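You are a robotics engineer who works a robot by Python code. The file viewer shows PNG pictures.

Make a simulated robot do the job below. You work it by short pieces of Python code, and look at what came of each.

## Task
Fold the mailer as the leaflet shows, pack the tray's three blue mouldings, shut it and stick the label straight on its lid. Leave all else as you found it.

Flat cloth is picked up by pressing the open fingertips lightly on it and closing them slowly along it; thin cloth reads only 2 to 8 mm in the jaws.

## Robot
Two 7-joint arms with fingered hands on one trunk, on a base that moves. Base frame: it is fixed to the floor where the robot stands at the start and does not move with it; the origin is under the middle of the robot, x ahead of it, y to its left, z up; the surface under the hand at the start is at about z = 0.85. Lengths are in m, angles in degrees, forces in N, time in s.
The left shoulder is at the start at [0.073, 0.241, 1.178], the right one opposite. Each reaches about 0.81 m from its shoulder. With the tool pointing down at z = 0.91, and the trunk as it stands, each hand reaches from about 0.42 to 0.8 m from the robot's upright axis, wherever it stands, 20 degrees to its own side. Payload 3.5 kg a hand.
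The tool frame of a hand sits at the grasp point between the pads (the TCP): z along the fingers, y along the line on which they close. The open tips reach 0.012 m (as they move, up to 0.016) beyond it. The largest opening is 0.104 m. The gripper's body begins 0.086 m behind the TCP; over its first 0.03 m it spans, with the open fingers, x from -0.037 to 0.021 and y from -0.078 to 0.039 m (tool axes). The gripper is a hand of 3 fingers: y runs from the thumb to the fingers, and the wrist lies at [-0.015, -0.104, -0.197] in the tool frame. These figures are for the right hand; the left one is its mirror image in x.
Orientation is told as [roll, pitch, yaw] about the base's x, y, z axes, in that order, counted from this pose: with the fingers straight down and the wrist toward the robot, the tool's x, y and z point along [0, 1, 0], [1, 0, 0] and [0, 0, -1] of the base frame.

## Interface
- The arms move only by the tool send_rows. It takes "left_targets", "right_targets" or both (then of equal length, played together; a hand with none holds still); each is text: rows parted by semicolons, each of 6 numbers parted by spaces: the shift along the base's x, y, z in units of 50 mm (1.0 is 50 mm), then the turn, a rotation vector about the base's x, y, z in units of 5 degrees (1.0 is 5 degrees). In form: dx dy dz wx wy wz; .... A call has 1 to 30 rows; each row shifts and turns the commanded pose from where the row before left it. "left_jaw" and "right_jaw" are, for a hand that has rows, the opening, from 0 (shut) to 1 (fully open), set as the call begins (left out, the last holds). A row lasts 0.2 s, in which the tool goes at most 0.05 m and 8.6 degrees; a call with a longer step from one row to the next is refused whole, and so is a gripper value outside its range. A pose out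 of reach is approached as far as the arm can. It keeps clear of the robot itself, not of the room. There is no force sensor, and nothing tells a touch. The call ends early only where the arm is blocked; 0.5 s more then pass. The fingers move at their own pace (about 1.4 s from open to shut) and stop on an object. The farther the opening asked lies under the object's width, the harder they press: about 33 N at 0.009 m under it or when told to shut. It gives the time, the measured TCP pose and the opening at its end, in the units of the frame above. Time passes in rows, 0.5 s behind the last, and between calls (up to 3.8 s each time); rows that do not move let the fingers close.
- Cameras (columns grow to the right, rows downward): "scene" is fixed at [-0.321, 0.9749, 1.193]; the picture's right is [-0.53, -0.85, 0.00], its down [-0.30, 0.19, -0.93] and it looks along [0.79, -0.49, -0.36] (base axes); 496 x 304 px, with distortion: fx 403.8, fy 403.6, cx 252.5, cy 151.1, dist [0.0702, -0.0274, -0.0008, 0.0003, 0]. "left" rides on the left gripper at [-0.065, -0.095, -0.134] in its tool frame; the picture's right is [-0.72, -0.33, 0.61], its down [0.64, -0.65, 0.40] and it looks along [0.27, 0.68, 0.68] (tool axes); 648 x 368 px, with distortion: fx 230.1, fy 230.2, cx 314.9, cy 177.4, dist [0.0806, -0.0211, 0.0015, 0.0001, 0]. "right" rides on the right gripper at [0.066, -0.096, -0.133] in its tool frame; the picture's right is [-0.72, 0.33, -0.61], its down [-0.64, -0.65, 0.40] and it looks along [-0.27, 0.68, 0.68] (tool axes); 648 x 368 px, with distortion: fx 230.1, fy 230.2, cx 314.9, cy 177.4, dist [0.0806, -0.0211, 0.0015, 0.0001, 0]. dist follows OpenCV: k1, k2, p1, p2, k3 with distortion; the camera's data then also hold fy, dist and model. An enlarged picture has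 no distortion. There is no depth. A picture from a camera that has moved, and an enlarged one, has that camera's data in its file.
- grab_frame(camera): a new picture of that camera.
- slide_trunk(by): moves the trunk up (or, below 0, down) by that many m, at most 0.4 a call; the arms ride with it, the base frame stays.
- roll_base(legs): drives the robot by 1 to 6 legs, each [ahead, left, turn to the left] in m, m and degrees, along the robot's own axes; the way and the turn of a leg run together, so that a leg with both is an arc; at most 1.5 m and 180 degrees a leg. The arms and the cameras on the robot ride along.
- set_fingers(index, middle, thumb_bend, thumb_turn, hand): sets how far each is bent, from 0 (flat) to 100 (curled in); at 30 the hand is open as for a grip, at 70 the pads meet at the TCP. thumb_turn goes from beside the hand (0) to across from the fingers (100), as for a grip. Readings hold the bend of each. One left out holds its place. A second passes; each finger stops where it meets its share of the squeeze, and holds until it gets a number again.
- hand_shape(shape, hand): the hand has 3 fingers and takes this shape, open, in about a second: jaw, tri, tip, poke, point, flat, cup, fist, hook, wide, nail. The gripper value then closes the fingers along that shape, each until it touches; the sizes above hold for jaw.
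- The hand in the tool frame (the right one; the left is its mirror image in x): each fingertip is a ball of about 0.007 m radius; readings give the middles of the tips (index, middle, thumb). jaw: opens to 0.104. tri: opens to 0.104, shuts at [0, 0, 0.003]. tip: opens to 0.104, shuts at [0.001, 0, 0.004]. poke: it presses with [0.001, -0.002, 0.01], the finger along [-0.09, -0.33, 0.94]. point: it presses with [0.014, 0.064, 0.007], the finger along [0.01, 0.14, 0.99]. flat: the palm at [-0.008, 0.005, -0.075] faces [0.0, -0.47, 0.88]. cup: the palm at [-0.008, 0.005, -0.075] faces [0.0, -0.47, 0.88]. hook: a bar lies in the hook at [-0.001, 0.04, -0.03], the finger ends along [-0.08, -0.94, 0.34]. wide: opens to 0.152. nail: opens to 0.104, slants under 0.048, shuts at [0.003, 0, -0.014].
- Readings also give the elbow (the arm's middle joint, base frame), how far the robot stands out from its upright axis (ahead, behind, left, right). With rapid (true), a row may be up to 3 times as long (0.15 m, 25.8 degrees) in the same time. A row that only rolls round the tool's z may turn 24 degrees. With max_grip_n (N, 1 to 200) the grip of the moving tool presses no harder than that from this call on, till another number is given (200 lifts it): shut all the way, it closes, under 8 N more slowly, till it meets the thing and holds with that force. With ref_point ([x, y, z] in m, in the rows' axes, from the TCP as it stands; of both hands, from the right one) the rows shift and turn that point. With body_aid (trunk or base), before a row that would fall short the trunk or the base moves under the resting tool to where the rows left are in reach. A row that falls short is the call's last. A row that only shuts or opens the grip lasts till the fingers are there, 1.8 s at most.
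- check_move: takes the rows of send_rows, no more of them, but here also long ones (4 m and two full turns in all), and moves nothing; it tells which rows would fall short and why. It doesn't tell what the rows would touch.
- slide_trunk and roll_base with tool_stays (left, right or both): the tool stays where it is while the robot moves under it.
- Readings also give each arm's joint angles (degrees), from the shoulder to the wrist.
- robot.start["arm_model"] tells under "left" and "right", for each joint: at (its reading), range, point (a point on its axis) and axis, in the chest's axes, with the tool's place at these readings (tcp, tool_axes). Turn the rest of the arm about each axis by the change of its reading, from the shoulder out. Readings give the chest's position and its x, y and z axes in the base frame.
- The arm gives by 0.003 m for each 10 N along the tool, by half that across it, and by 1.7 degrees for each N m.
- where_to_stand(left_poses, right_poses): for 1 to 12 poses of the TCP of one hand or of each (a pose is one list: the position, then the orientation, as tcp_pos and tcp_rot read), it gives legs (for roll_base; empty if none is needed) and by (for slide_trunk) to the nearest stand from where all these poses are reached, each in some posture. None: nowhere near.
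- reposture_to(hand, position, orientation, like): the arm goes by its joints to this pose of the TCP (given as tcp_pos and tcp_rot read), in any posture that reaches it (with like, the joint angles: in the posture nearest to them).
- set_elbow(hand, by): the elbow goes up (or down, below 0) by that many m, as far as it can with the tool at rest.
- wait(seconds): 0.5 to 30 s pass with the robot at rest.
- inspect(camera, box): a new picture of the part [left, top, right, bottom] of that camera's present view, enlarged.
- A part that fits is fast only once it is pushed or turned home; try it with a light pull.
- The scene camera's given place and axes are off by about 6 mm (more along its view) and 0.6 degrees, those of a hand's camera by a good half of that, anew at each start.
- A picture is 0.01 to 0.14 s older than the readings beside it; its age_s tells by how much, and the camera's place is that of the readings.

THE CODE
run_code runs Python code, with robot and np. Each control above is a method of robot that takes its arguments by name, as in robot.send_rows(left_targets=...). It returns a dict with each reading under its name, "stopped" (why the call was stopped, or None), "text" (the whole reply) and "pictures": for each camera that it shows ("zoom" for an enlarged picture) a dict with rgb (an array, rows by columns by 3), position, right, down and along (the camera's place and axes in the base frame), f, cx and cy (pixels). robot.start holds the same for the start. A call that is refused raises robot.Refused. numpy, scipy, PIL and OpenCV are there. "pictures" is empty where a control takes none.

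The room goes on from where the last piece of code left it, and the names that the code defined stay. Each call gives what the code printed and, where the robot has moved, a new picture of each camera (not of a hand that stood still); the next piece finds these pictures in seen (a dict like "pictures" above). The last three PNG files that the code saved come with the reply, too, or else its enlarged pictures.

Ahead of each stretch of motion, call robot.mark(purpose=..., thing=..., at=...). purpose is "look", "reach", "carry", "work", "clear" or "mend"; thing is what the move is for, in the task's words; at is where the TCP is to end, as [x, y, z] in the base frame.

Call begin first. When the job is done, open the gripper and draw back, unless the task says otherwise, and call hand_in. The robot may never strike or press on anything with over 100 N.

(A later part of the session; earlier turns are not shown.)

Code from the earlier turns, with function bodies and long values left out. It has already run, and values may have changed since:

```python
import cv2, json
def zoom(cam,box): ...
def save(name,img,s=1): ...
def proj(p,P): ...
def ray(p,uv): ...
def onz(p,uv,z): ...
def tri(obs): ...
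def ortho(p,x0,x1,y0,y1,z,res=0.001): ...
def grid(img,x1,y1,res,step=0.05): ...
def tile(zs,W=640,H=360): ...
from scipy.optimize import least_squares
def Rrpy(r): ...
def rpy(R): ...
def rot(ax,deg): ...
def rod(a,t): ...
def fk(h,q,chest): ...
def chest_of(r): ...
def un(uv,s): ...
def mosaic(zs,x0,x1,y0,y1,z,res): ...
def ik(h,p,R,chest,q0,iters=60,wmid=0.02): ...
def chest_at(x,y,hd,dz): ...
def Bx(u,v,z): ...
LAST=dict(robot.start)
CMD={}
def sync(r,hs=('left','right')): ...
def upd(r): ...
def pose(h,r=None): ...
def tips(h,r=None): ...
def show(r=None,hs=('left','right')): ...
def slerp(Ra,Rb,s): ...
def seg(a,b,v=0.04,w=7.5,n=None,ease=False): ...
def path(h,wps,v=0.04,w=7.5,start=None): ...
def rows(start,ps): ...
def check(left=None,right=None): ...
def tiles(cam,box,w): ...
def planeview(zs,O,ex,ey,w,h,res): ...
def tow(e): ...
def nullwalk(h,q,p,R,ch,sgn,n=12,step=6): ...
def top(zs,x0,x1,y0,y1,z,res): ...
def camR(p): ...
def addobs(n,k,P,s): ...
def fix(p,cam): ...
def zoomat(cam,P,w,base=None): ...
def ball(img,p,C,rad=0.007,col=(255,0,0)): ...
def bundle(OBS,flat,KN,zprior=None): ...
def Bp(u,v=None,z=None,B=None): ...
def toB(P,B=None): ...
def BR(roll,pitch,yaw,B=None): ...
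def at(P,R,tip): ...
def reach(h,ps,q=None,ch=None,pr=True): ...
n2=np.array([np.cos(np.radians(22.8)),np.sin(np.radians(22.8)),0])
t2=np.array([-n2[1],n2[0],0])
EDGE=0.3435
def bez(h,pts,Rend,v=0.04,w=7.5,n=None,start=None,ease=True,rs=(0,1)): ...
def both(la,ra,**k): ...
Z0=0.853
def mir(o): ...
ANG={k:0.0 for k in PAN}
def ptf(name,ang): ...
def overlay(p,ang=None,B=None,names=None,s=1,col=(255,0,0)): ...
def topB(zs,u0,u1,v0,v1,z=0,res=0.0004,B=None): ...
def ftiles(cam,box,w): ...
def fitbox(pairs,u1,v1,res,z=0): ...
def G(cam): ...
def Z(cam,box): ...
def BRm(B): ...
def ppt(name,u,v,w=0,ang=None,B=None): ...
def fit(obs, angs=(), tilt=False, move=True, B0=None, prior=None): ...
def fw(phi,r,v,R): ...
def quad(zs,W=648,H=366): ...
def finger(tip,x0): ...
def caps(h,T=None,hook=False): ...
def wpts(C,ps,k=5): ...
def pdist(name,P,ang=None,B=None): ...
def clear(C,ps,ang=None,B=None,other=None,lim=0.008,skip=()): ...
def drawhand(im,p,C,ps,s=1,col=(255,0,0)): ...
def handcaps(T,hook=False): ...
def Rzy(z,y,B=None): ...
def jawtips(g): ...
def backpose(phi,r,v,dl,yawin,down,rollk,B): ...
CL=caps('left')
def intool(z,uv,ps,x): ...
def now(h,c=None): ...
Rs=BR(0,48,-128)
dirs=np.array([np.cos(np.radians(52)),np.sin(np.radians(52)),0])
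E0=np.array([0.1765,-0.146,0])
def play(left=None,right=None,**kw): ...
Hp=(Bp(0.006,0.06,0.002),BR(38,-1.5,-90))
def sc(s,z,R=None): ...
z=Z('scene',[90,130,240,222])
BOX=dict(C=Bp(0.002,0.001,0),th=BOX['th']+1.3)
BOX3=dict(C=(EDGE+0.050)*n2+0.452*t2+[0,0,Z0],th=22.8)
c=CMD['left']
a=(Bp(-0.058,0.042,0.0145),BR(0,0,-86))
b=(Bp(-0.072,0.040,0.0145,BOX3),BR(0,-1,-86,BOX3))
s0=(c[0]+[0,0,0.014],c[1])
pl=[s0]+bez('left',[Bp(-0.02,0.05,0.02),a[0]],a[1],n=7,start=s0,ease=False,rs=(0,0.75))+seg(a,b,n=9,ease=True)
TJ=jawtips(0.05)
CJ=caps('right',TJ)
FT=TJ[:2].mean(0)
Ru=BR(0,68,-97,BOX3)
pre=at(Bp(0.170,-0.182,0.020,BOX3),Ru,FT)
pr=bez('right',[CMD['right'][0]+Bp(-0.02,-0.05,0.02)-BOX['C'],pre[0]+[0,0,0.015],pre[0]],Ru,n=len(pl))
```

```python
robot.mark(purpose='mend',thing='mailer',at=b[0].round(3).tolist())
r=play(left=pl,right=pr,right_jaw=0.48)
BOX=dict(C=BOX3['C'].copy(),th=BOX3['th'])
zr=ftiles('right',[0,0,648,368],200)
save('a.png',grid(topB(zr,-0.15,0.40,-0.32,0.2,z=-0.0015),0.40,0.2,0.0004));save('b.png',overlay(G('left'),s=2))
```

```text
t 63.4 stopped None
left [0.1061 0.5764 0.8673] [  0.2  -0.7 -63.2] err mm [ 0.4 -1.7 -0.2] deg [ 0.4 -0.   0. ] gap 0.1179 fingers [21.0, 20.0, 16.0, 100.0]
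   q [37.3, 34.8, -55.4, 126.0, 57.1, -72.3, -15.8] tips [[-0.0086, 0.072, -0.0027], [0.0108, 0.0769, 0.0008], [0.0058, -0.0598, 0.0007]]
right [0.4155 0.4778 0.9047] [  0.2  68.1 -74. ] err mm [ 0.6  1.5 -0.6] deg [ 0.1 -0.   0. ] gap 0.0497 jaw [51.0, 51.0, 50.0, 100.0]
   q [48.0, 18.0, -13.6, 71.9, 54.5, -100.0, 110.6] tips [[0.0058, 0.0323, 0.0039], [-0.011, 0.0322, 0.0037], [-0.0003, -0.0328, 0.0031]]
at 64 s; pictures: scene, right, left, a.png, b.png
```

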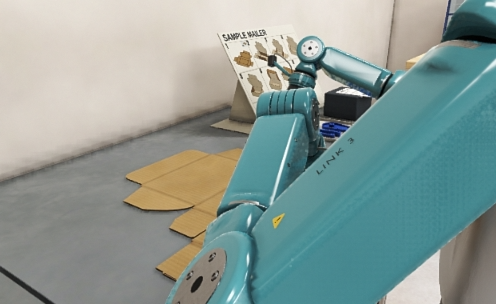

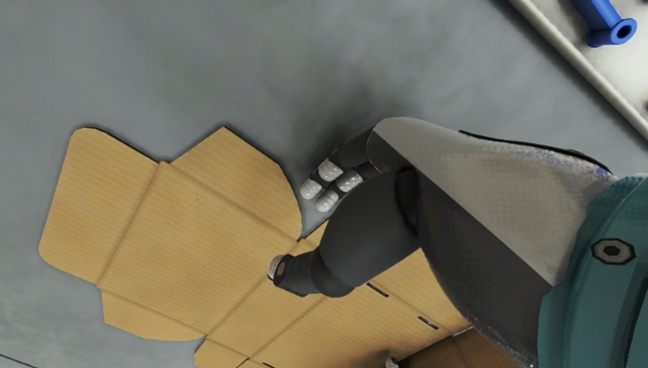

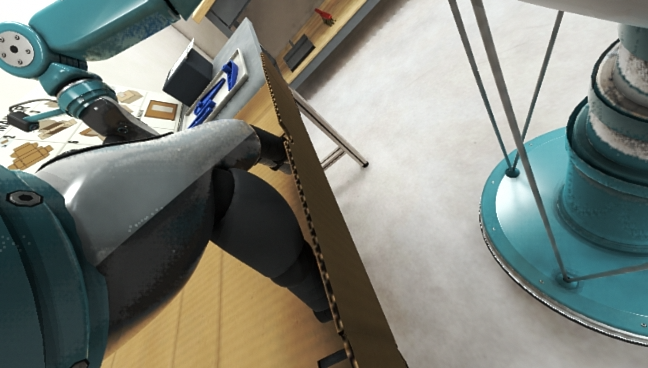

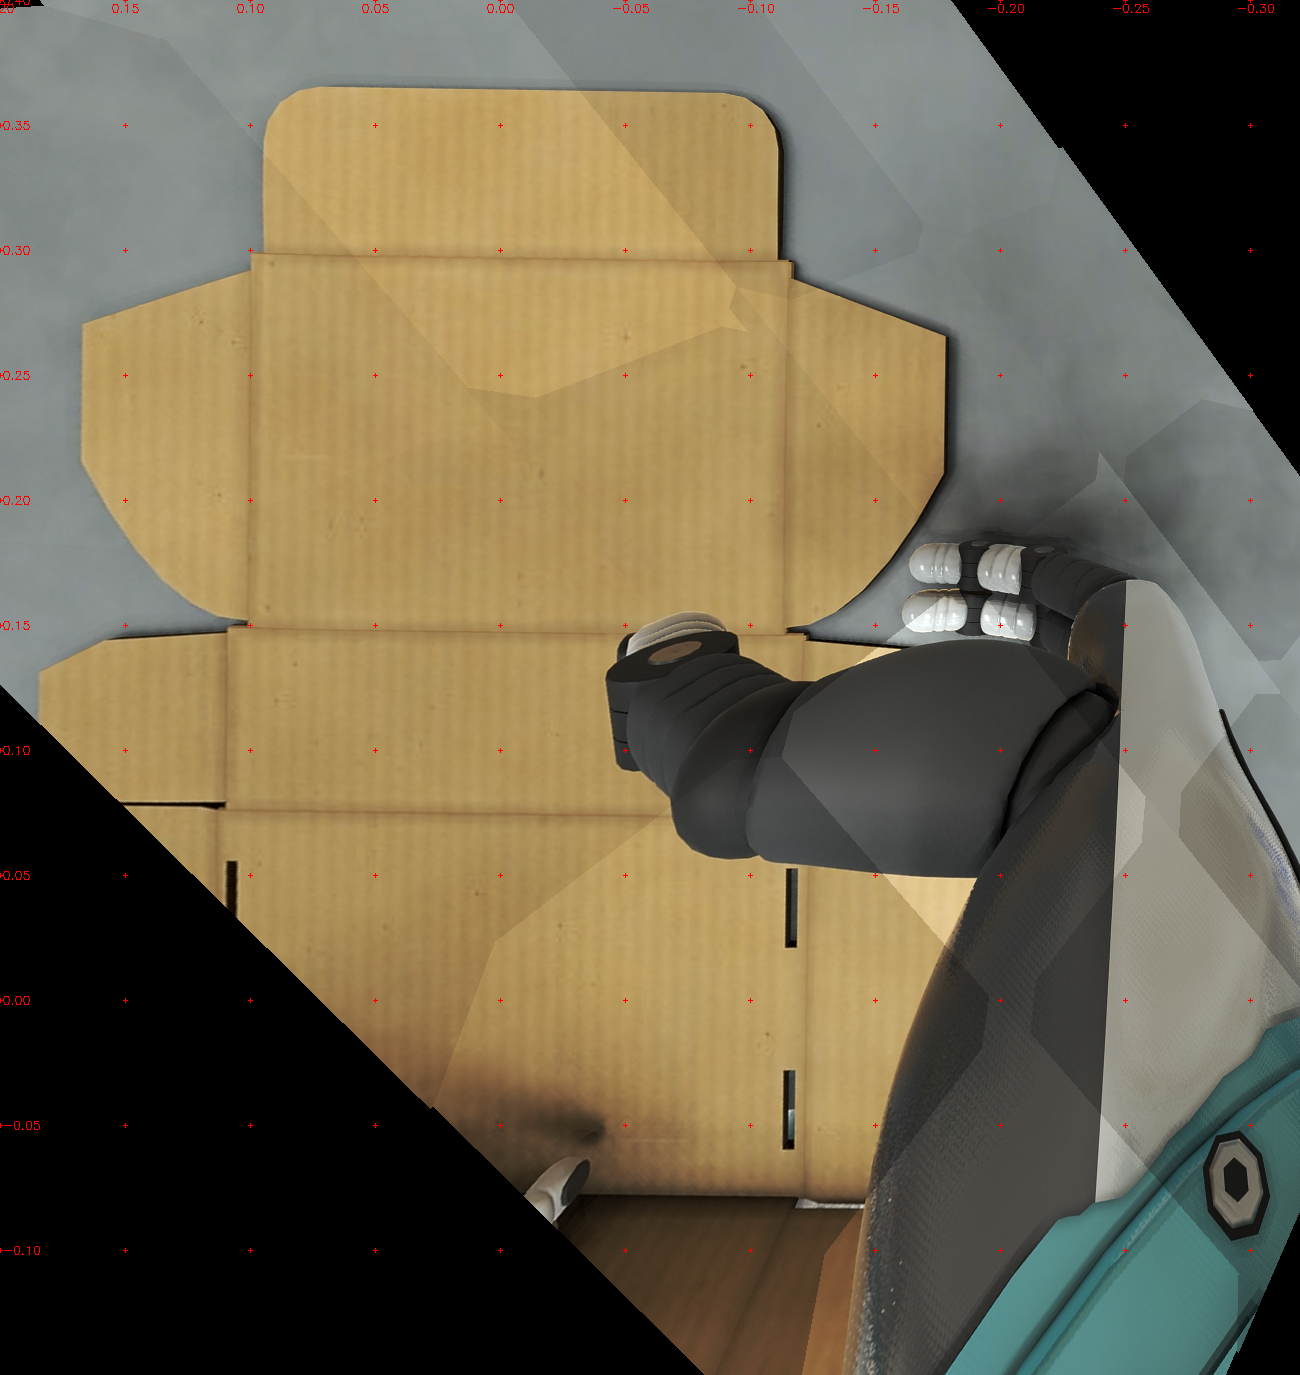

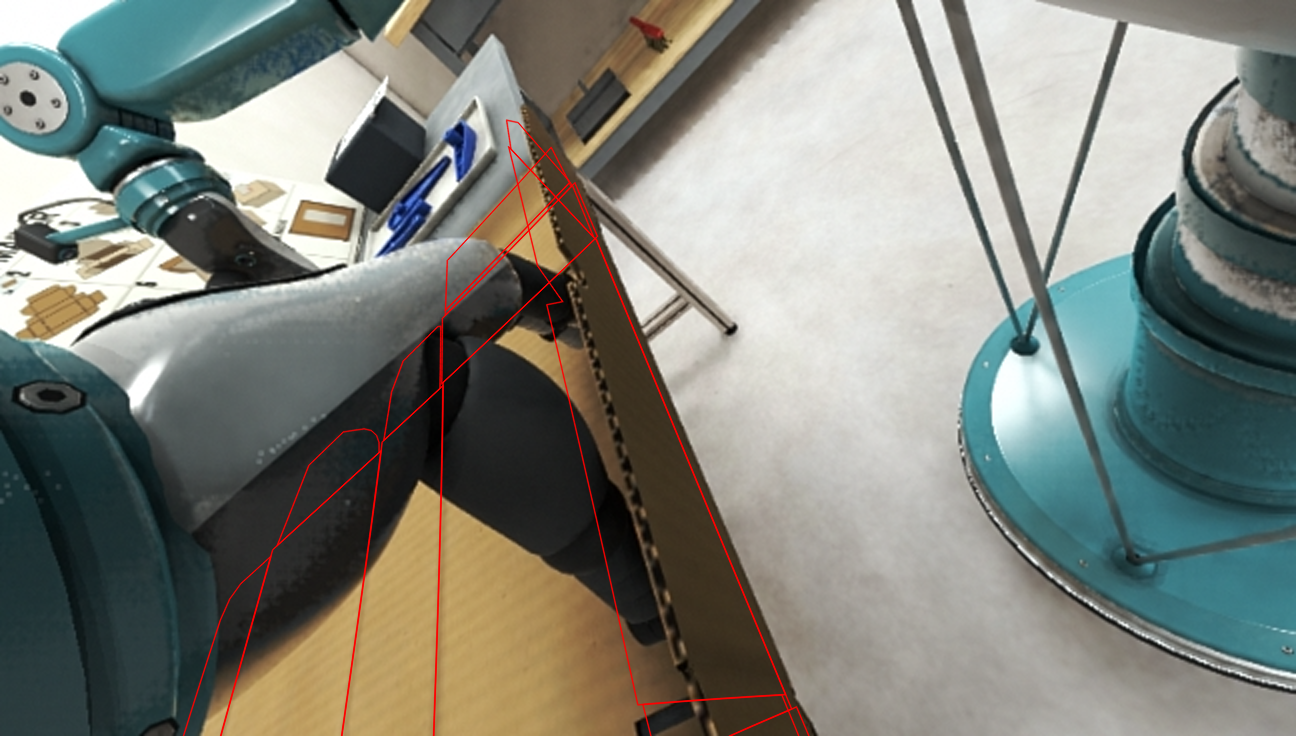

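```python
BOX=fitbox([((298.7,-107.5),(791,262)),((298.7,107.5),(251,253)),((270,-171),(946,336)),((270,171),(83,324)),((131.5,187.3),(39,672)),((40.5,-112.2),(791,908)),((-40.5,-112.2),(789,1110))],0.40,0.2,0.0004,-0.0015);print(BOX,BOX['C']@n2-EDGE)
print(toB(tips('left')),toB(tips('right')))
TT=np.array(LAST['left_fingertips'][2]);c=CMD['left'];tp=toB(c[0]+c[1]@TT);print(tp)
Rl=BR(0,-7,-85)
pl=[at(Bp(tp[0]+0.001,tp[1],z),slerp(c[1],Rl,s),TT) for z,s in ((0.011,0.5),(0.008,1),(0.005,1),(0.002,1),(0.0,1))]
robot.mark(purpose='work',thing='mailer',at=pl[-1][0].round(3).tolist())
r=play(left=pl);print(toB(tips('left')))
z=Z('scene',[100,100,280,210]);save('b.png',overlay(z,s=2))
```

```text
residual mm [[0.7, -1.7], [1.0, -0.4], [0.2, -0.7], [-0.8, 2.4], [-1.4, 1.6], [0.0, -0.5], [0.3, -0.7]]
{'C': array([0.1869, 0.5655, 0.853 ]), 'th': np.float64(22.04589071828635)} 0.04795688411928195
[[-0.0734 -0.0319  0.0178]
 [-0.0537 -0.0353  0.0145]
 [-0.07    0.1006  0.0129]] [[ 0.1838 -0.176   0.0203]
 [ 0.1671 -0.1744  0.0204]
 [ 0.1803 -0.152   0.081 ]]
[-0.0697  0.1023  0.0128]
t 65.2 stopped None
left [0.1068 0.5753 0.8639] [  0.6  -6.2 -62.7] err mm [ 0.1 -3.8  2.9] deg [ 1.  -0.2  0.3] gap 0.1193 fingers [20.0, 20.0, 15.0, 100.0]
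   q [33.5, 37.9, -53.3, 126.0, 59.2, -64.9, -20.3] tips [[-0.0077, 0.0733, -0.0041], [0.0108, 0.0769, 0.0008], [0.007, -0.061, 0.0004]]
[[-0.0717 -0.0336  0.0228]
 [-0.0528 -0.036   0.0185]
 [-0.0692  0.1002  0.004 ]]
at 65 s; pictures: scene, left, b.png
```

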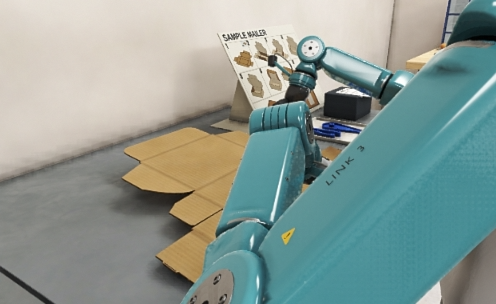

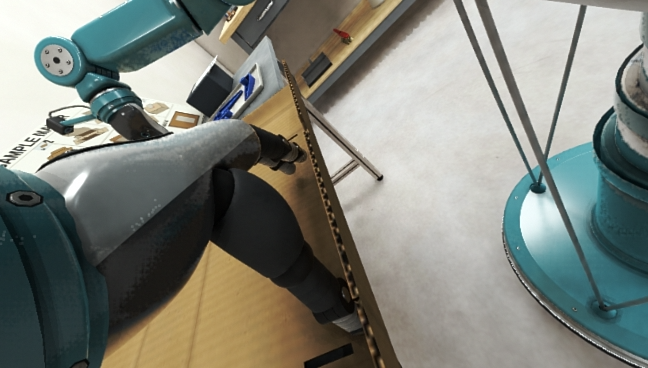

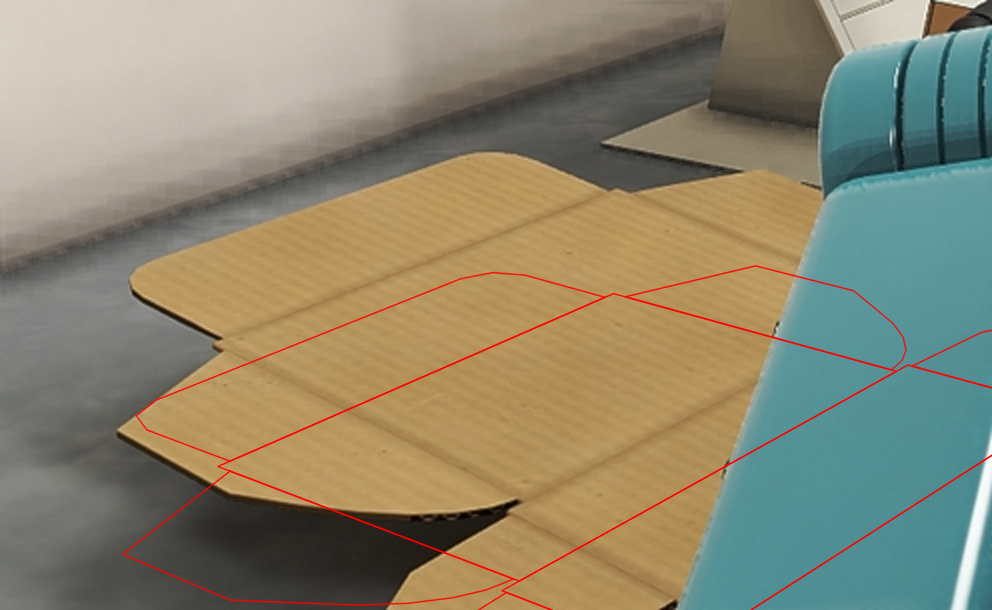

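```python
ANG['front']=82
TJ=np.array(LAST['right_fingertips']);CJ=caps('right');FT=TJ[:2].mean(0);CL=caps('left')
Hp=(Bp(0.006,0.052,0.002),BR(38,-1.5,-90));Hm=(Bp(0.006,0.052,0.005),Hp[1])
def backpose(phi,r,v,dl,yawin,down,rollk):
    ang={'back':phi,'lid':dl};P=ppt('lid',76.5+r,v*1000,-10.5,ang)
    n=np.array([np.sin(np.radians(rollk)),0,-np.cos(np.radians(rollk))])
    z=np.array([0,1.,0])*np.cos(np.radians(down))+n*np.sin(np.radians(down));z=rot(-n,-yawin)@z
    return at(P,Rzy(z,n),FT),ang
SK=('index3','middle3','index2','middle2')
for phi in (128,100,60):
    res=[]
    for rk in (phi-45,phi-35,phi-25,phi-15):
        for yi in (0,-12,-24):
            for dn in (-10,0,10):
                ps,ang=backpose(phi,100,-0.102,10,yi,dn,rk);c=clear(CJ,ps,ang,other=(CL,Hm),lim=0.03,skip=SK);k=min(c,key=c.get);res.append((c[k],rk,yi,dn,k))
    res.sort(reverse=True);print(phi,[(float(a),b,c_,d,e) for a,b,c_,d,e in res[:7]])
print(clear(CL,Hm,{'back':127,'lid':10},lim=0.008))
```

```text
128 [(14.2, 113, -12, -10, 'palm-wingR'), (8.6, 93, 0, -10, 'middle1-beR'), (7.6, 93, -12, 0, 'thumb1-wingR'), (7.5, 93, 0, 0, 'middle1-wingR'), (7.3, 103, -12, -10, 'thumb1-wingR'), (6.8, 113, -24, -10, 'thumb1-wingR'), (6.7, 113, -12, 0, 'knuckles-wingR')]
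100 [(15.3, 85, 0, -10, 'middle1-beR'), (14.2, 85, -12, -10, 'palm-wingR'), (12.0, 75, 0, -10, 'middle1-beR'), (10.7, 85, 0, 0, 'middle1-wingR'), (9.3, 75, 0, 0, 'middle1-wingR'), (8.6, 65, 0, -10, 'middle1-beR'), (7.6, 65, -12, 0, 'thumb1-wingR')]
60 [(15.3, 45, 0, -10, 'middle1-beR'), (14.2, 45, -12, -10, 'palm-wingR'), (12.0, 35, 0, -10, 'middle1-beR'), (10.7, 45, 0, 0, 'middle1-wingR'), (9.3, 35, 0, 0, 'middle1-wingR'), (8.6, 25, 0, -10, 'middle1-beR'), (7.6, 25, -12, 0, 'thumb1-wingR')]
{'index2-base': np.float64(7.8), 'thumb3-base': np.float64(-0.4), 'index3-base': np.float64(-1.9), 'middle3-base': np.float64(5.7), 'palm-lid': np.float64(-0.8), 'flange-lid': np.float64(-12.7), 'flange-flap': np.float64(-2.7), 'thumb3-outL': np.float64(1.4), 'palm-wingL': np.float64(-0.6), 'wrist-wingL': np.float64(2.5), 'flange-wingL': np.float64(-16.3), 'thumb3-table': np.float64(2.6), 'index3-table': np.float64(1.1)}
at 65 s; pictures: none, as the robot has not moved
```

```python
Ru=CMD['right'][1]
pr=[at(Bp(0.1755,v,z),Ru,FT) for v,z in ((-0.170,0.014),(-0.155,0.011),(-0.135,0.011),(-0.117,0.012),(-0.106,0.015))]
c=CMD['left'];s0=(c[0]+[0,0,0.008],c[1])
pl=[c]*5+[s0]+bez('left',[Bp(-0.05,0.045,0.035),Bp(0.0,0.052,0.035),Bp(0.006,0.052,0.016)],Hp[1],n=8,start=s0,ease=False,rs=(0.25,1))+[(Bp(0.006,0.052,0.009),Hp[1]),(Bp(0.006,0.052,0.004),Hp[1]),(Bp(0.006,0.052,0.001),Hp[1])]
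for i in range(5,len(pl),2): print(i,clear(CL,pl[i],lim=0.008))
robot.mark(purpose='reach',thing='mailer back wall',at=pr[-1][0].round(3).tolist())
r=play(left=pl,right=pr);print(toB(tips('left')),toB(tips('right')))
save('a.png',overlay(G('right'),{'back':12},s=2))
```

```text
5 {'thumb3-base': np.float64(0.4), 'index1-front': np.float64(3.2), 'thumb2-front': np.float64(0.6), 'index2-front': np.float64(2.0), 'thumb3-front': np.float64(2.1), 'index3-front': np.float64(2.5), 'thumb1-front': np.float64(-2.0), 'thumb3-feL': np.float64(7.7), 'thumb3-table': np.float64(3.4)}
7 {}
9 {}
11 {}
13 {}
15 {'index2-base': np.float64(6.8), 'thumb3-base': np.float64(-1.4), 'index3-base': np.float64(-2.9), 'middle3-base': np.float64(4.7), 'thumb3-outL': np.float64(0.6), 'thumb3-table': np.float64(1.6), 'index3-table': np.float64(0.1), 'middle3-table': np.float64(7.7)}
t 69.1 stopped None
left [0.1727 0.6125 0.8565] [ 38.5  -1.5 -67.8] err mm [-0.3 -3.4  2.5] deg [ 0.2 -0.5  0.2] gap 0.1251 fingers [16.0, 20.0, 15.0, 100.0]
   q [27.9, 38.4, -58.0, 128.5, 20.6, -52.8, -29.4] tips [[-0.0081, 0.0773, -0.0062], [0.0108, 0.0769, 0.0008], [0.0093, -0.061, 0.0]]
right [0.3879 0.5413 0.9001] [  0.1  68.1 -74. ] err mm [-1.7 -0.7  0.8] deg [ 0.1 -0.   0.1] gap 0.051 jaw [51.0, 49.0, 50.0, 100.0]
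   q [47.8, 12.2, -18.9, 73.5, 51.7, -96.6, 117.2] tips [[0.0058, 0.0327, 0.0032], [-0.0112, 0.0344, 0.0047], [-0.0003, -0.0328, 0.0031]]
[[-0.0055 -0.0284  0.0053]
 [ 0.0136 -0.0277  0.0116]
 [ 0.0116  0.1101  0.0077]] [[ 0.182  -0.1076  0.0156]
 [ 0.1652 -0.105   0.0134]
 [ 0.1785 -0.0828  0.0764]]
at 69 s; pictures: scene, right, left, a.png
```

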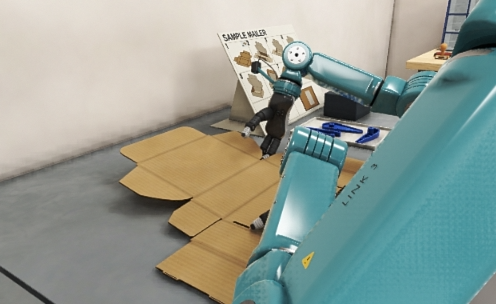

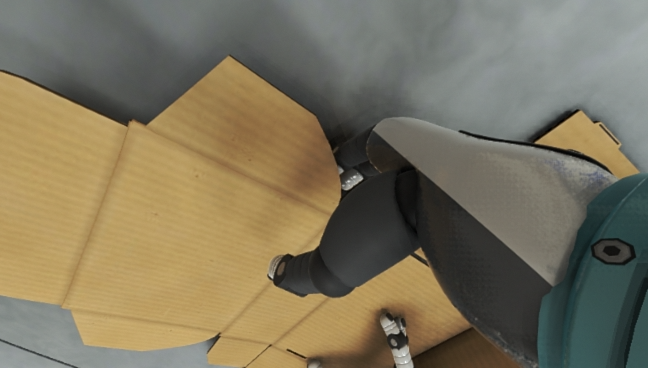

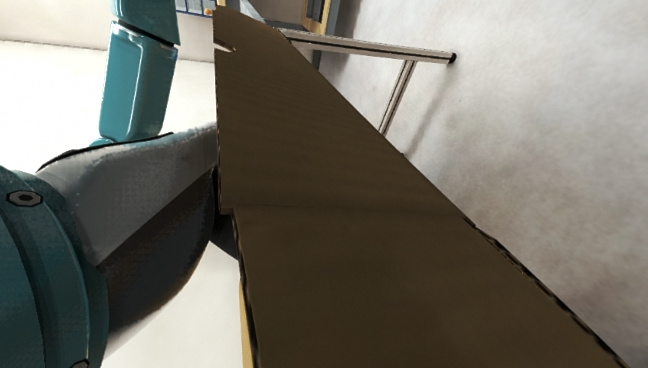

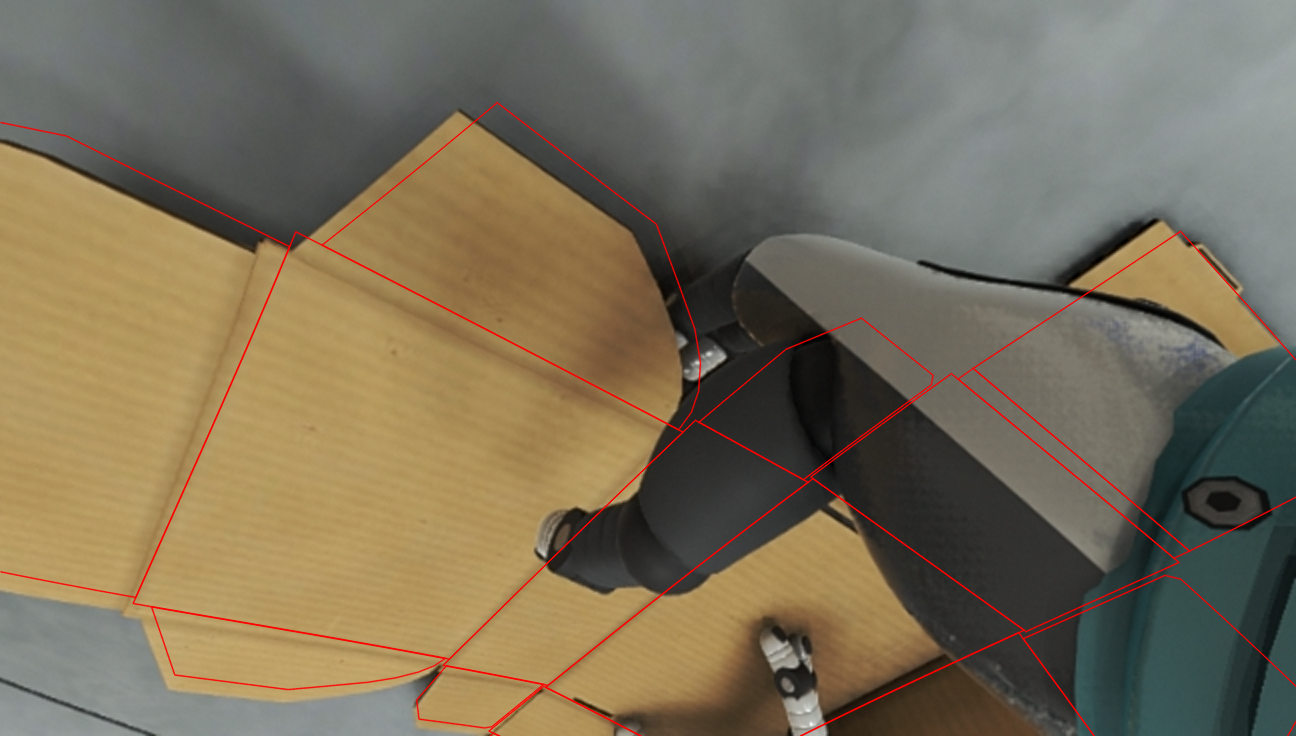

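```python
g=G('right');ANG.update(back=12)
obs=[(g,un((1160,219),2),'inR',(70.7,-269,0)),(g,un((259,241),2),'lid',(298.7,-107.5,0)),(g,un((124,612),2),'lid',(298.7,107.5,0)),(g,un((459,111),2),'wingR',(270,-170.7,0)),(g,un((168,689),2),'wingL',(270,170.7,0)),(g,un((1075,284),2),'inR',(70.7,-269,0),(74,-198.5,0)),(g,un((900,676),2),'base',(-76.5,-100,0),(-76.5,100,0)),(g,un((572,700),2),'base',(56.3,112,0))]
B,A=fit(obs,('back','lid','wingR'))
BOX=dict(C=np.r_[B['C'][:2],Z0],th=B['th']);print(toB(tips('right')))
key=np.array([(14,98,-107,2,5,21,2),(30,99,-105,6,3,14,15),(50,100,-103,8,0,5,32),(75,100,-102,9,-4,0,52),(100,99,-102,9,-8,-3,75),(129,97,-102,9,-10,-3,98)],float)
def bp(phi,dl=None):
    k=[np.interp(phi,key[:,0],key[:,i]) for i in range(1,7)];return backpose(phi,k[0],k[1]/1000,k[2] if dl is None else dl,k[3],k[4],k[5])
up=[bp(p) for p in (16,22,29,37,45,53,61,69,77,85,93,101,109,116,122,127,129,129)]
dn=[bp(p,d) for p,d in ((123,7),(114,5),(105,3),(96,1),(87,0),(79,0),(74,0))]
pr=[x[0] for x in up+dn]
for ps,ang in up[::3]: print(ang,clear(CJ,ps,ang,other=(CL,CMD['left']),lim=0.005,skip=SK))
check(right=pr);o=reach('right',pr)
```

```text
res [0.7 1.3 1.3 0.2 0.9 1.6 2.  2.2]
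C [0.1897 0.5676 0.853 ] th 23.2 pi -0.0 ro -0.0 {'back': np.float64(17.7), 'lid': np.float64(-7.5), 'wingR': np.float64(3.2)}
[[ 0.1764 -0.112   0.0156]
 [ 0.1597 -0.1091  0.0134]
 [ 0.1734 -0.0871  0.0764]]
{'back': 16, 'lid': np.float64(2.5)} {'index1-wingR': np.float64(-1.6)}
{'back': 37, 'lid': np.float64(6.7)} {'index1-wingR': np.float64(3.0)}
{'back': 61, 'lid': np.float64(8.44)} {}
{'back': 85, 'lid': np.float64(9.0)} {}
{'back': 109, 'lid': np.float64(9.0)} {}
{'back': 127, 'lid': np.float64(9.0)} {}
every row is in reach
right fingertips at the last pose, as now bent (base frame): [[0.339, 0.52, 0.953], [0.331, 0.516, 0.939], [0.289, 0.498, 0.989]]
  right 0 [ 48.  13. -20.  73.  54. -93. 113.] err 0.0000 mg 21 elbow [-0.13 -0.3   0.15]
  right 5 [ 29.  20. -11.  98.  68. -76.  90.] err 0.0000 mg 38 elbow [-0.21 -0.34  0.1 ]
  right 10 [ 10.  23.  -4. 113.  78. -61.  53.] err 0.0000 mg 30 elbow [-0.3  -0.35  0.08]
  right 14 [ -5.  19.  -0. 115.  91. -52.  14.] err 0.0000 mg 28 elbow [-0.37 -0.33  0.07]
  right 19 [ -1.  22.  -2. 115.  87. -52.  26.] err 0.0000 mg 28 elbow [-0.35 -0.35  0.08]
  right 24 [ 21.  26. -11. 105.  76. -64.  74.] err 0.0000 mg 38 elbow [-0.25 -0.36  0.1 ]
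  worst err 0.0000, least margin 21
at 69 s; pictures: scene
```

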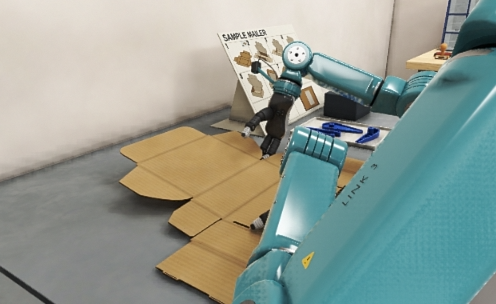

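```python
c=CMD['left'];pl=[(c[0]+[0,0,-0.001],Rrpy([38,1.0,-90+22.05]))]
robot.mark(purpose='work',thing='mailer back wall',at=up[-1][0][0].round(3).tolist())
r=play(left=pl,right=pr);print(toB(tips('left')),toB(tips('right')))
ANG.update(back=85,lid=0,wingR=0)
save('a.png',overlay(G('right'),s=2));save('b.png',overlay(Z('scene',[100,40,380,304]),s=2))
```

```text
t 74.5 stopped None
left [0.1745 0.6134 0.8558] [ 38.5   0.3 -68.2] err mm [ 1.5 -2.5  2.8] deg [-0.5 -0.7 -0.3] gap 0.13 fingers [12.0, 20.0, 34.0, 100.0]
   q [28.9, 37.6, -58.8, 128.1, 20.9, -54.8, -30.1] tips [[-0.011, 0.0829, -0.0113], [0.0108, 0.0767, -0.0005], [0.0067, -0.06, 0.0011]]
right [0.3148 0.5058 0.9694] [86.1 39.  22.9] err mm [ 0.1 -0.5  0.7] deg [-0.   0.2 -0.1] gap 0.0495 jaw [51.0, 50.0, 50.0, 100.0]
   q [20.0, 19.6, -5.2, 105.3, 71.6, -71.1, 72.5] tips [[0.0055, 0.0316, 0.0039], [-0.0103, 0.0322, 0.0034], [-0.0003, -0.0328, 0.0031]]
[[-0.0136 -0.0344  0.0044]
 [ 0.0103 -0.0288  0.0095]
 [ 0.0114  0.1079  0.0064]] [[ 0.1185 -0.1019  0.1006]
 [ 0.1091 -0.1034  0.088 ]
 [ 0.0649 -0.1028  0.1366]]
at 75 s; pictures: scene, right, left, a.png, b.png
```

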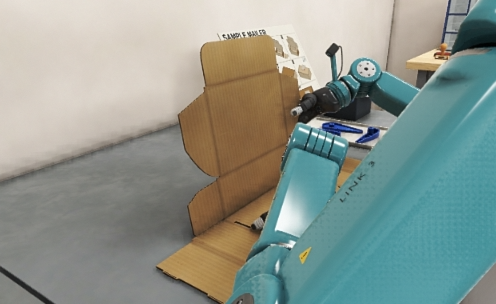

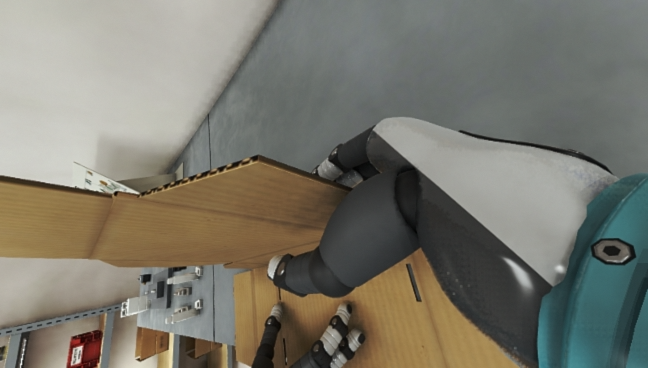

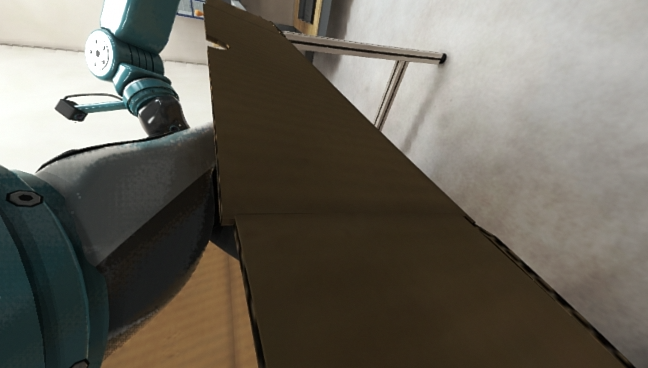

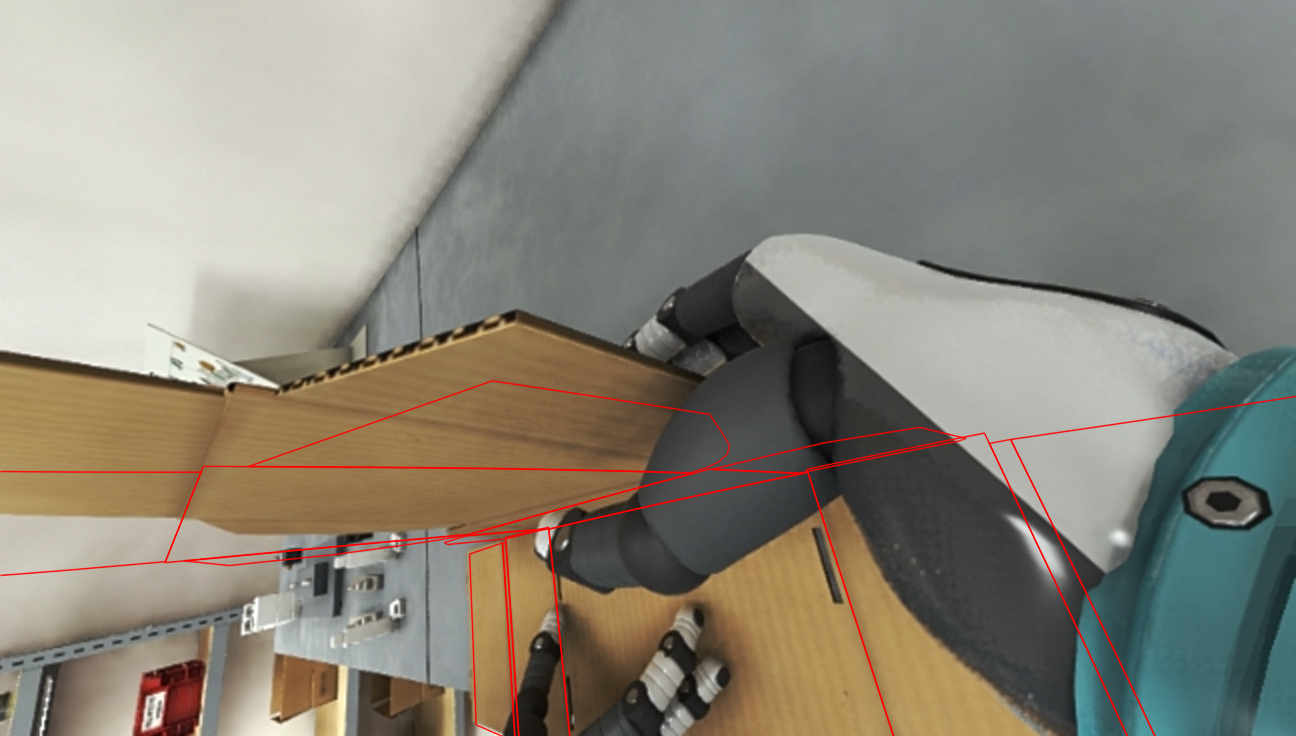

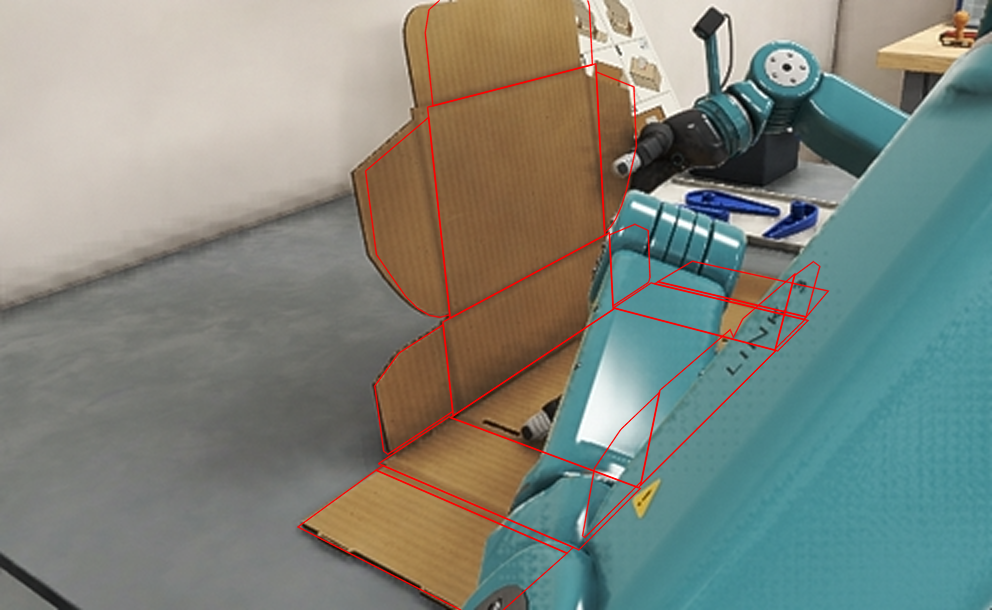

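```python
za=Z('scene',[165,130,285,204]);zb=Z('scene',[145,195,265,269]);zc=Z('scene',[170,30,300,110]);zd=Z('right',[90,140,306,262]);g=G('right')
save('a.png',quad([cv2.resize(z['rgb'],None,fx=1.2,fy=1.2,interpolation=cv2.INTER_CUBIC) for z in (za,zb,zc)]+[zd]))
```

```text
at 75 s; pictures: a.png
```

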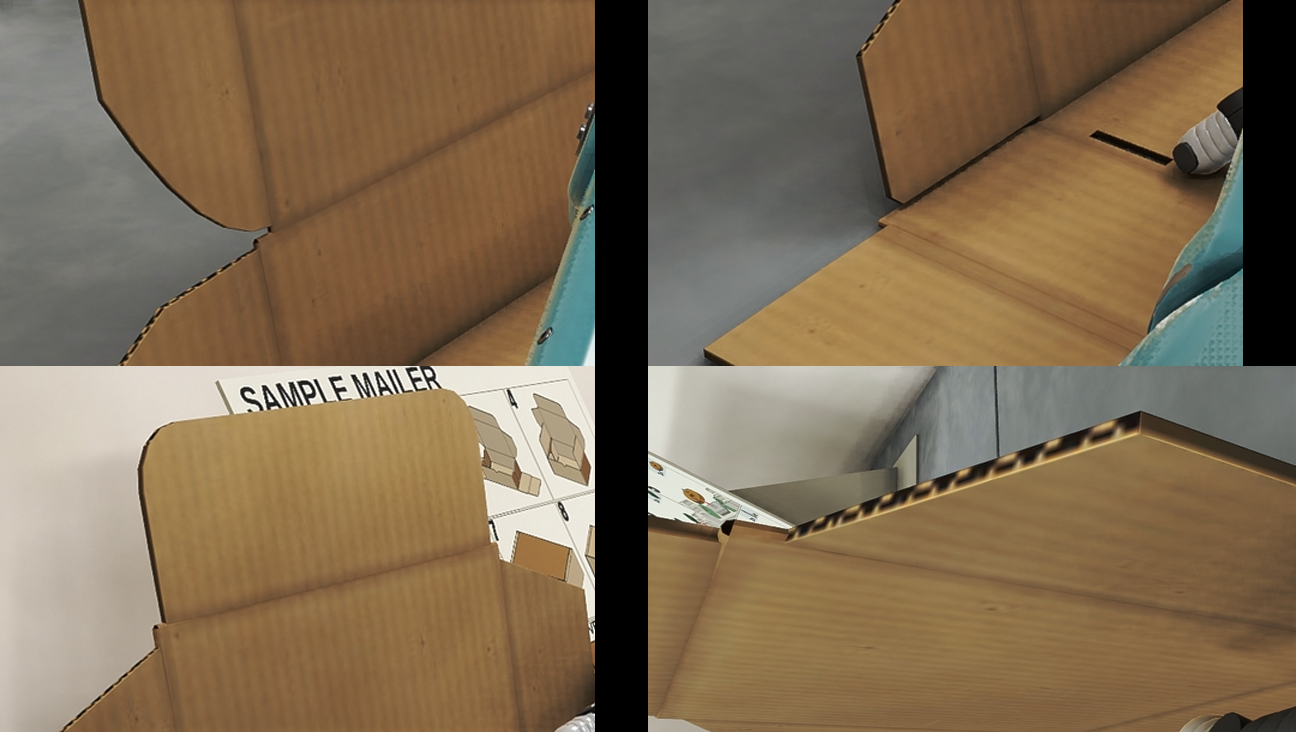

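```python
def q(z,uv,s=1.2): return (z,un(uv,s))
obs=[(*q(zb,(57,349)),'inL',(70.7,269,0)),(*q(zb,(231,220)),'outL',(78,192,0)),(*q(zb,(443,135)),'base',(56.3,114.5,0)),(*q(zb,(213,56)),'beL',(131.5,187.3,0)),(*q(za,(257,241)),'back',(149.5,115.5,0)),(*q(za,(102,98)),'wingL',(216,170.7,0)),
(*q(zc,(157,261)),'lid',(298.7,107.5,0)),(*q(zc,(497,177)),'lid',(298.7,-107.5,0)),(*q(zc,(584,224)),'wingR',(270,-170.7,0)),(zd,(491,67),'wingR',(270,-170.7,0)),(zd,(84,169),'lid',(298.7,-107.5,0)),(g,un((816,529),2),'base',(56.3,-112,0)),(g,un((838,602),2),'base',(24.7,-112,0))]
B,A=fit(obs,('back','lid'),tilt=True)
BOX=dict(C=np.r_[B['C'][:2],Z0],th=B['th']);ANG.update(A);print(BOX['C']@n2-EDGE)
print(clear(CJ,pose('right'),lim=0.01))
```

```text
res [1.2 0.8 1.6 0.5 0.4 0.7 0.5 0.4 2.8 0.8 1.9 1.3 1.4]
C [0.187  0.564  0.8577] th 22.3 pi 4.8 ro 0.0 {'back': np.float64(85.6), 'lid': np.float64(-0.8)}
0.0474806010276998
{'thumb3-lid': np.float64(9.2), 'thumb2-wingR': np.float64(3.6), 'thumb3-wingR': np.float64(8.3), 'thumb1-wingR': np.float64(-1.5)}
at 75 s; pictures: none, as the robot has not moved
```

```python
def fit(obs,angs=(),tilt=False,move=True,B0=None,zf=0.6):
    B0=B0 or BOX;rays=[ray(o[0],o[1])[0] for o in obs]
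    def mk(x):
        B=dict(C=np.array([B0['C'][0],B0['C'][1],0.8515])+np.array([x[0],x[1],x[3]])/1000,th=B0['th']+x[2],pi=x[4],ro=x[5])
        return B,{a:x[6+i] for i,a in enumerate(angs)}
    def f(x):
        B,A=mk(x);out=[]
        for o,d in zip(obs,rays):
            P=ppt(o[2],*o[3],ang=A,B=B)-o[0]['position']
            if len(o)>4:
                Q=ppt(o[2],*o[4],ang=A,B=B)-o[0]['position'];n=np.cross(d,Q-P);out+=[P@n/np.linalg.norm(n)*1000,0,0]
            else: out+=list((P-d*(P@d))*1000)
        out+=list(x[:3]*(0.002 if move else 50))+[x[3]*(0.02 if tilt else zf)]+list(x[4:6]*(0.02 if tilt else 50))+[(x[6+i]-ANG[a])*0.002 for i,a in enumerate(angs)]
        return np.array(out)
    s=least_squares(f,np.r_[np.zeros(6),[ANG[a] for a in angs]],loss='soft_l1',f_scale=1.5);B,A=mk(s.x);A={k:float(v) for k,v in A.items()}
    print('res',np.round(np.linalg.norm(s.fun[:3*len(obs)].reshape(-1,3),axis=1),1));print('C',B['C'],'th %.1f pi %.1f ro %.1f'%(B['th'],B['pi'],B['ro']),{k:round(v,1) for k,v in A.items()})
    return B,A
def take(B,A={}):
    global BOX
    BOX=dict(C=np.r_[B['C'][:2],Z0],th=float(B['th']));ANG.update(A)
B,A=fit(obs,('back','lid','wingR'));take(B,A);print(BOX['C']@n2-EDGE);print(clear(CJ,pose('right'),lim=0.01))
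```

```text
res [1.6 0.5 1.4 0.6 0.4 0.8 0.5 1.1 2.3 1.2 1.2 1.9 2.2]
C [0.1866 0.5638 0.8517] th 22.3 pi 0.0 ro 0.0 {'back': 80.5, 'lid': -0.6, 'wingR': 2.0}
0.04702202440965192
{'thumb1-wingR': np.float64(8.5)}
at 75 s; pictures: none, as the robot has not moved
```

```python
TJ=np.array(LAST['right_fingertips']);CJ=caps('right');FT=TJ[:2].mean(0);TH_=TJ[2];CL=caps('left')
def Rear(s,dn=33,yaw=0): 
    # s=+1 left hand, -1 right hand; pointing inward and down, the fingers on the far side
    return rot([0,0,1],-s*yaw)@Rzy([0,-s*np.cos(np.radians(dn)),-np.sin(np.radians(dn))],[1,0,0])
def earpt(name,th,r=58,hgt=38,w=-10.5):
    s=1 if name[-1]=='L' else -1;f=1 if name[0]=='b' else -1
    return ppt(name,f*(76.5+hgt),s*(115.5+r),w,{name:th})
Re=Rear(-1)
st_=at(earpt('beR',-7),Re,FT)
pr=bez('right',[CMD['right'][0]+Bp(-0.002,-0.05,-0.005)-BOX['C'],st_[0]],Re,ease=False)
for p in pr: print(clear(CJ,p,other=(CL,pose('left')),lim=0.004))
ths=(6,20,35,50,65,80,94,106,115,120,120,110,95,80,68)
arc=[at(earpt('beR',t),Re,FT) for t in ths]
for t,p in list(zip(ths,arc))[:10:2]+[(120,arc[9])]: print(t,clear(CJ,p,{'beR':t},other=(CL,pose('left')),lim=0.006))
check(right=pr+arc)
```

```text
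{}
{}
{}
{}
{}
{}
{}
6 {'index3-beR': np.float64(-1.6), 'middle3-beR': np.float64(2.0)}
35 {'index3-beR': np.float64(-3.5), 'middle3-beR': np.float64(3.9)}
65 {'index2-beR': np.float64(5.5), 'index3-beR': np.float64(-4.5), 'middle3-beR': np.float64(4.9)}
94 {'index2-beR': np.float64(2.3), 'index3-beR': np.float64(-4.2), 'middle3-beR': np.float64(4.6)}
115 {'index2-beR': np.float64(-0.8), 'index3-beR': np.float64(-3.3), 'middle3-beR': np.float64(3.7)}
120 {'middle2-beR': np.float64(5.4), 'index2-beR': np.float64(-1.5), 'index3-beR': np.float64(-3.0), 'middle3-beR': np.float64(3.4)}
every row is in reach
right fingertips at the last pose, as now bent (base frame): [[0.271, 0.444, 0.905], [0.275, 0.436, 0.891], [0.212, 0.416, 0.901]]
at 75 s; pictures: scene
```

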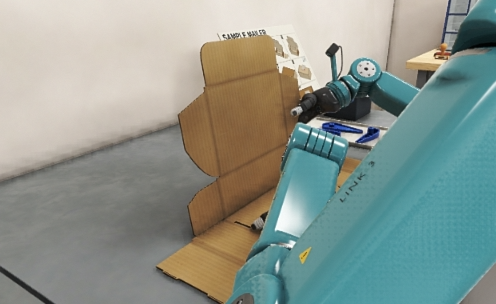

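```python
robot.mark(purpose='work',thing='mailer right back ear',at=arc[9][0].round(3).tolist())
r=play(right=pr+arc)
ANG['beR']=82
save('a.png',overlay(G('right'),s=2));save('b.png',overlay(Z('scene',[160,110,380,245]),s=2.5))
```

```text
t 79.4 stopped None
right [0.2432 0.4257 0.9025] [57.2  0.  22.4] err mm [-1.5 -1.2 -0.2] deg [0.2 0.1 0.1] gap 0.0504 jaw [51.0, 50.0, 50.0, 100.0]
   q [-7.2, 26.5, 1.9, 123.7, 67.5, -54.8, 25.7] tips [[0.0055, 0.0316, 0.0039], [-0.0103, 0.0322, 0.0034], [-0.0003, -0.0328, 0.0031]]
at 79 s; pictures: scene, right, a.png, b.png
```

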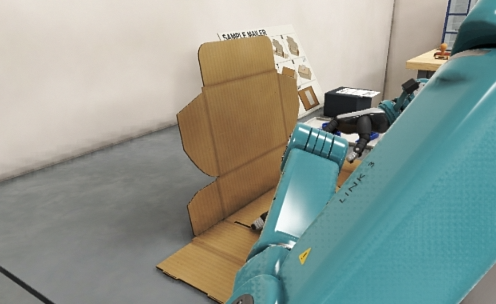

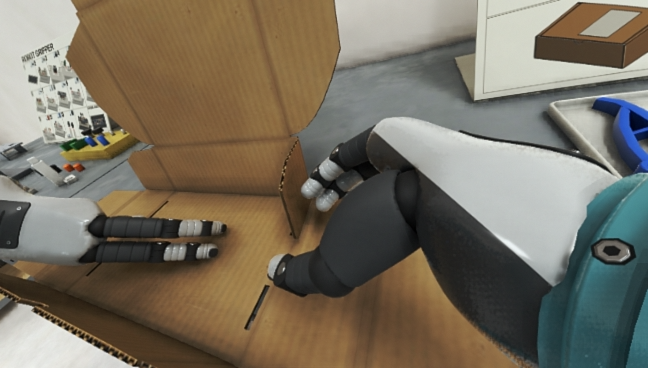

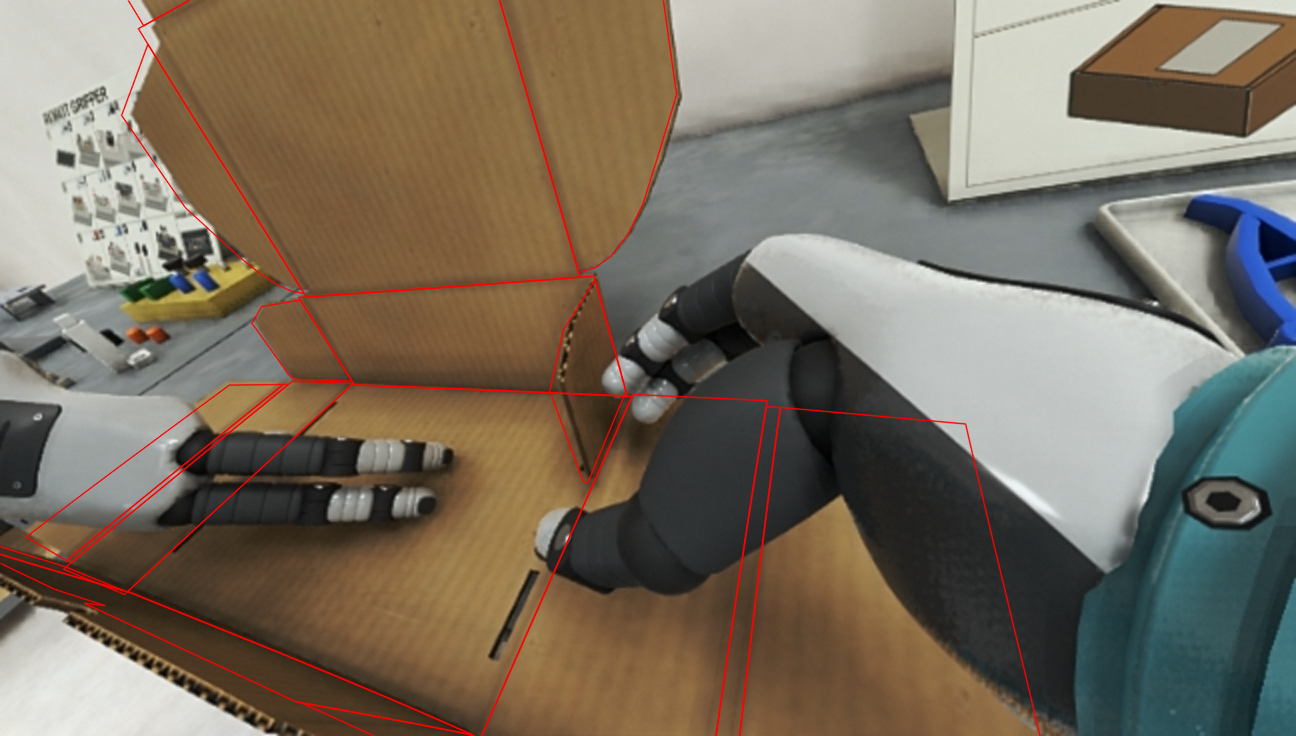

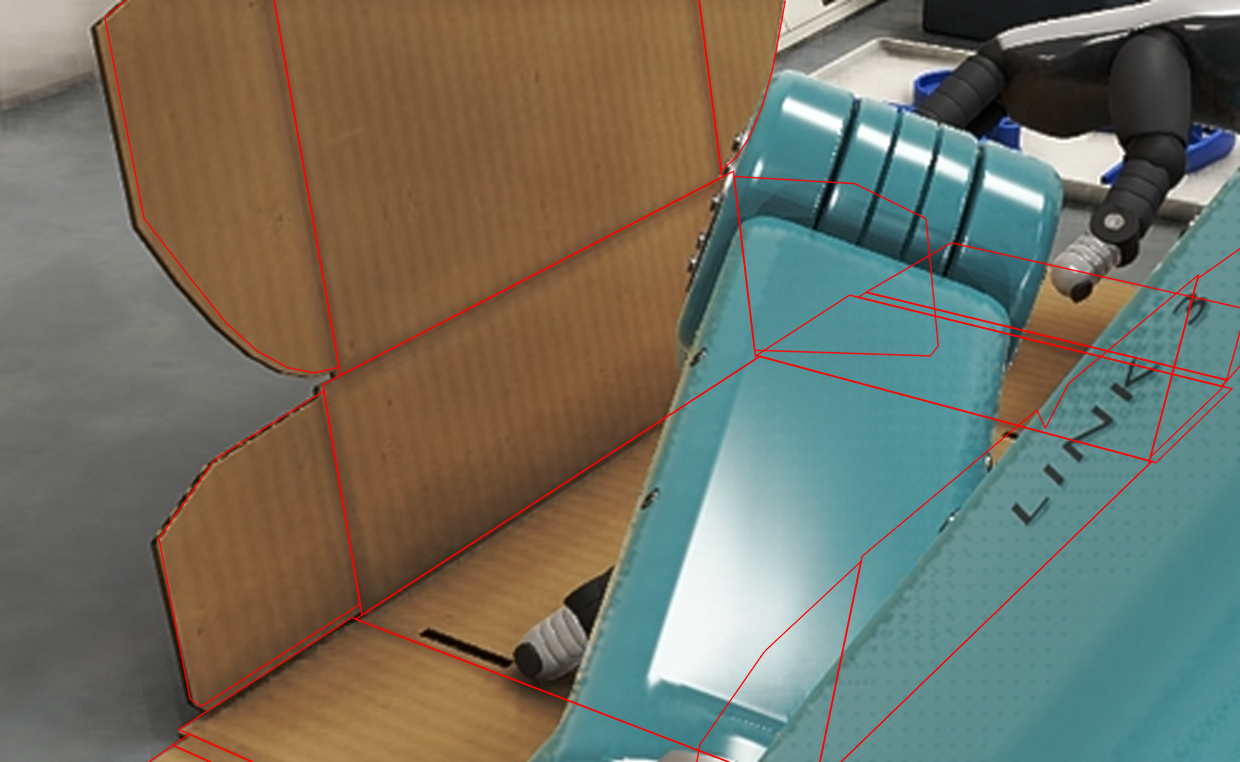

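```python
za=Z('right',[0,260,190,368]);zb=Z('right',[220,125,410,233]);zc=Z('right',[200,240,410,360]);zd=Z('left',[170,0,386,122])
save('a.png',quad([za,zb,zc,zd]))
```

```text
at 79 s; pictures: a.png
```

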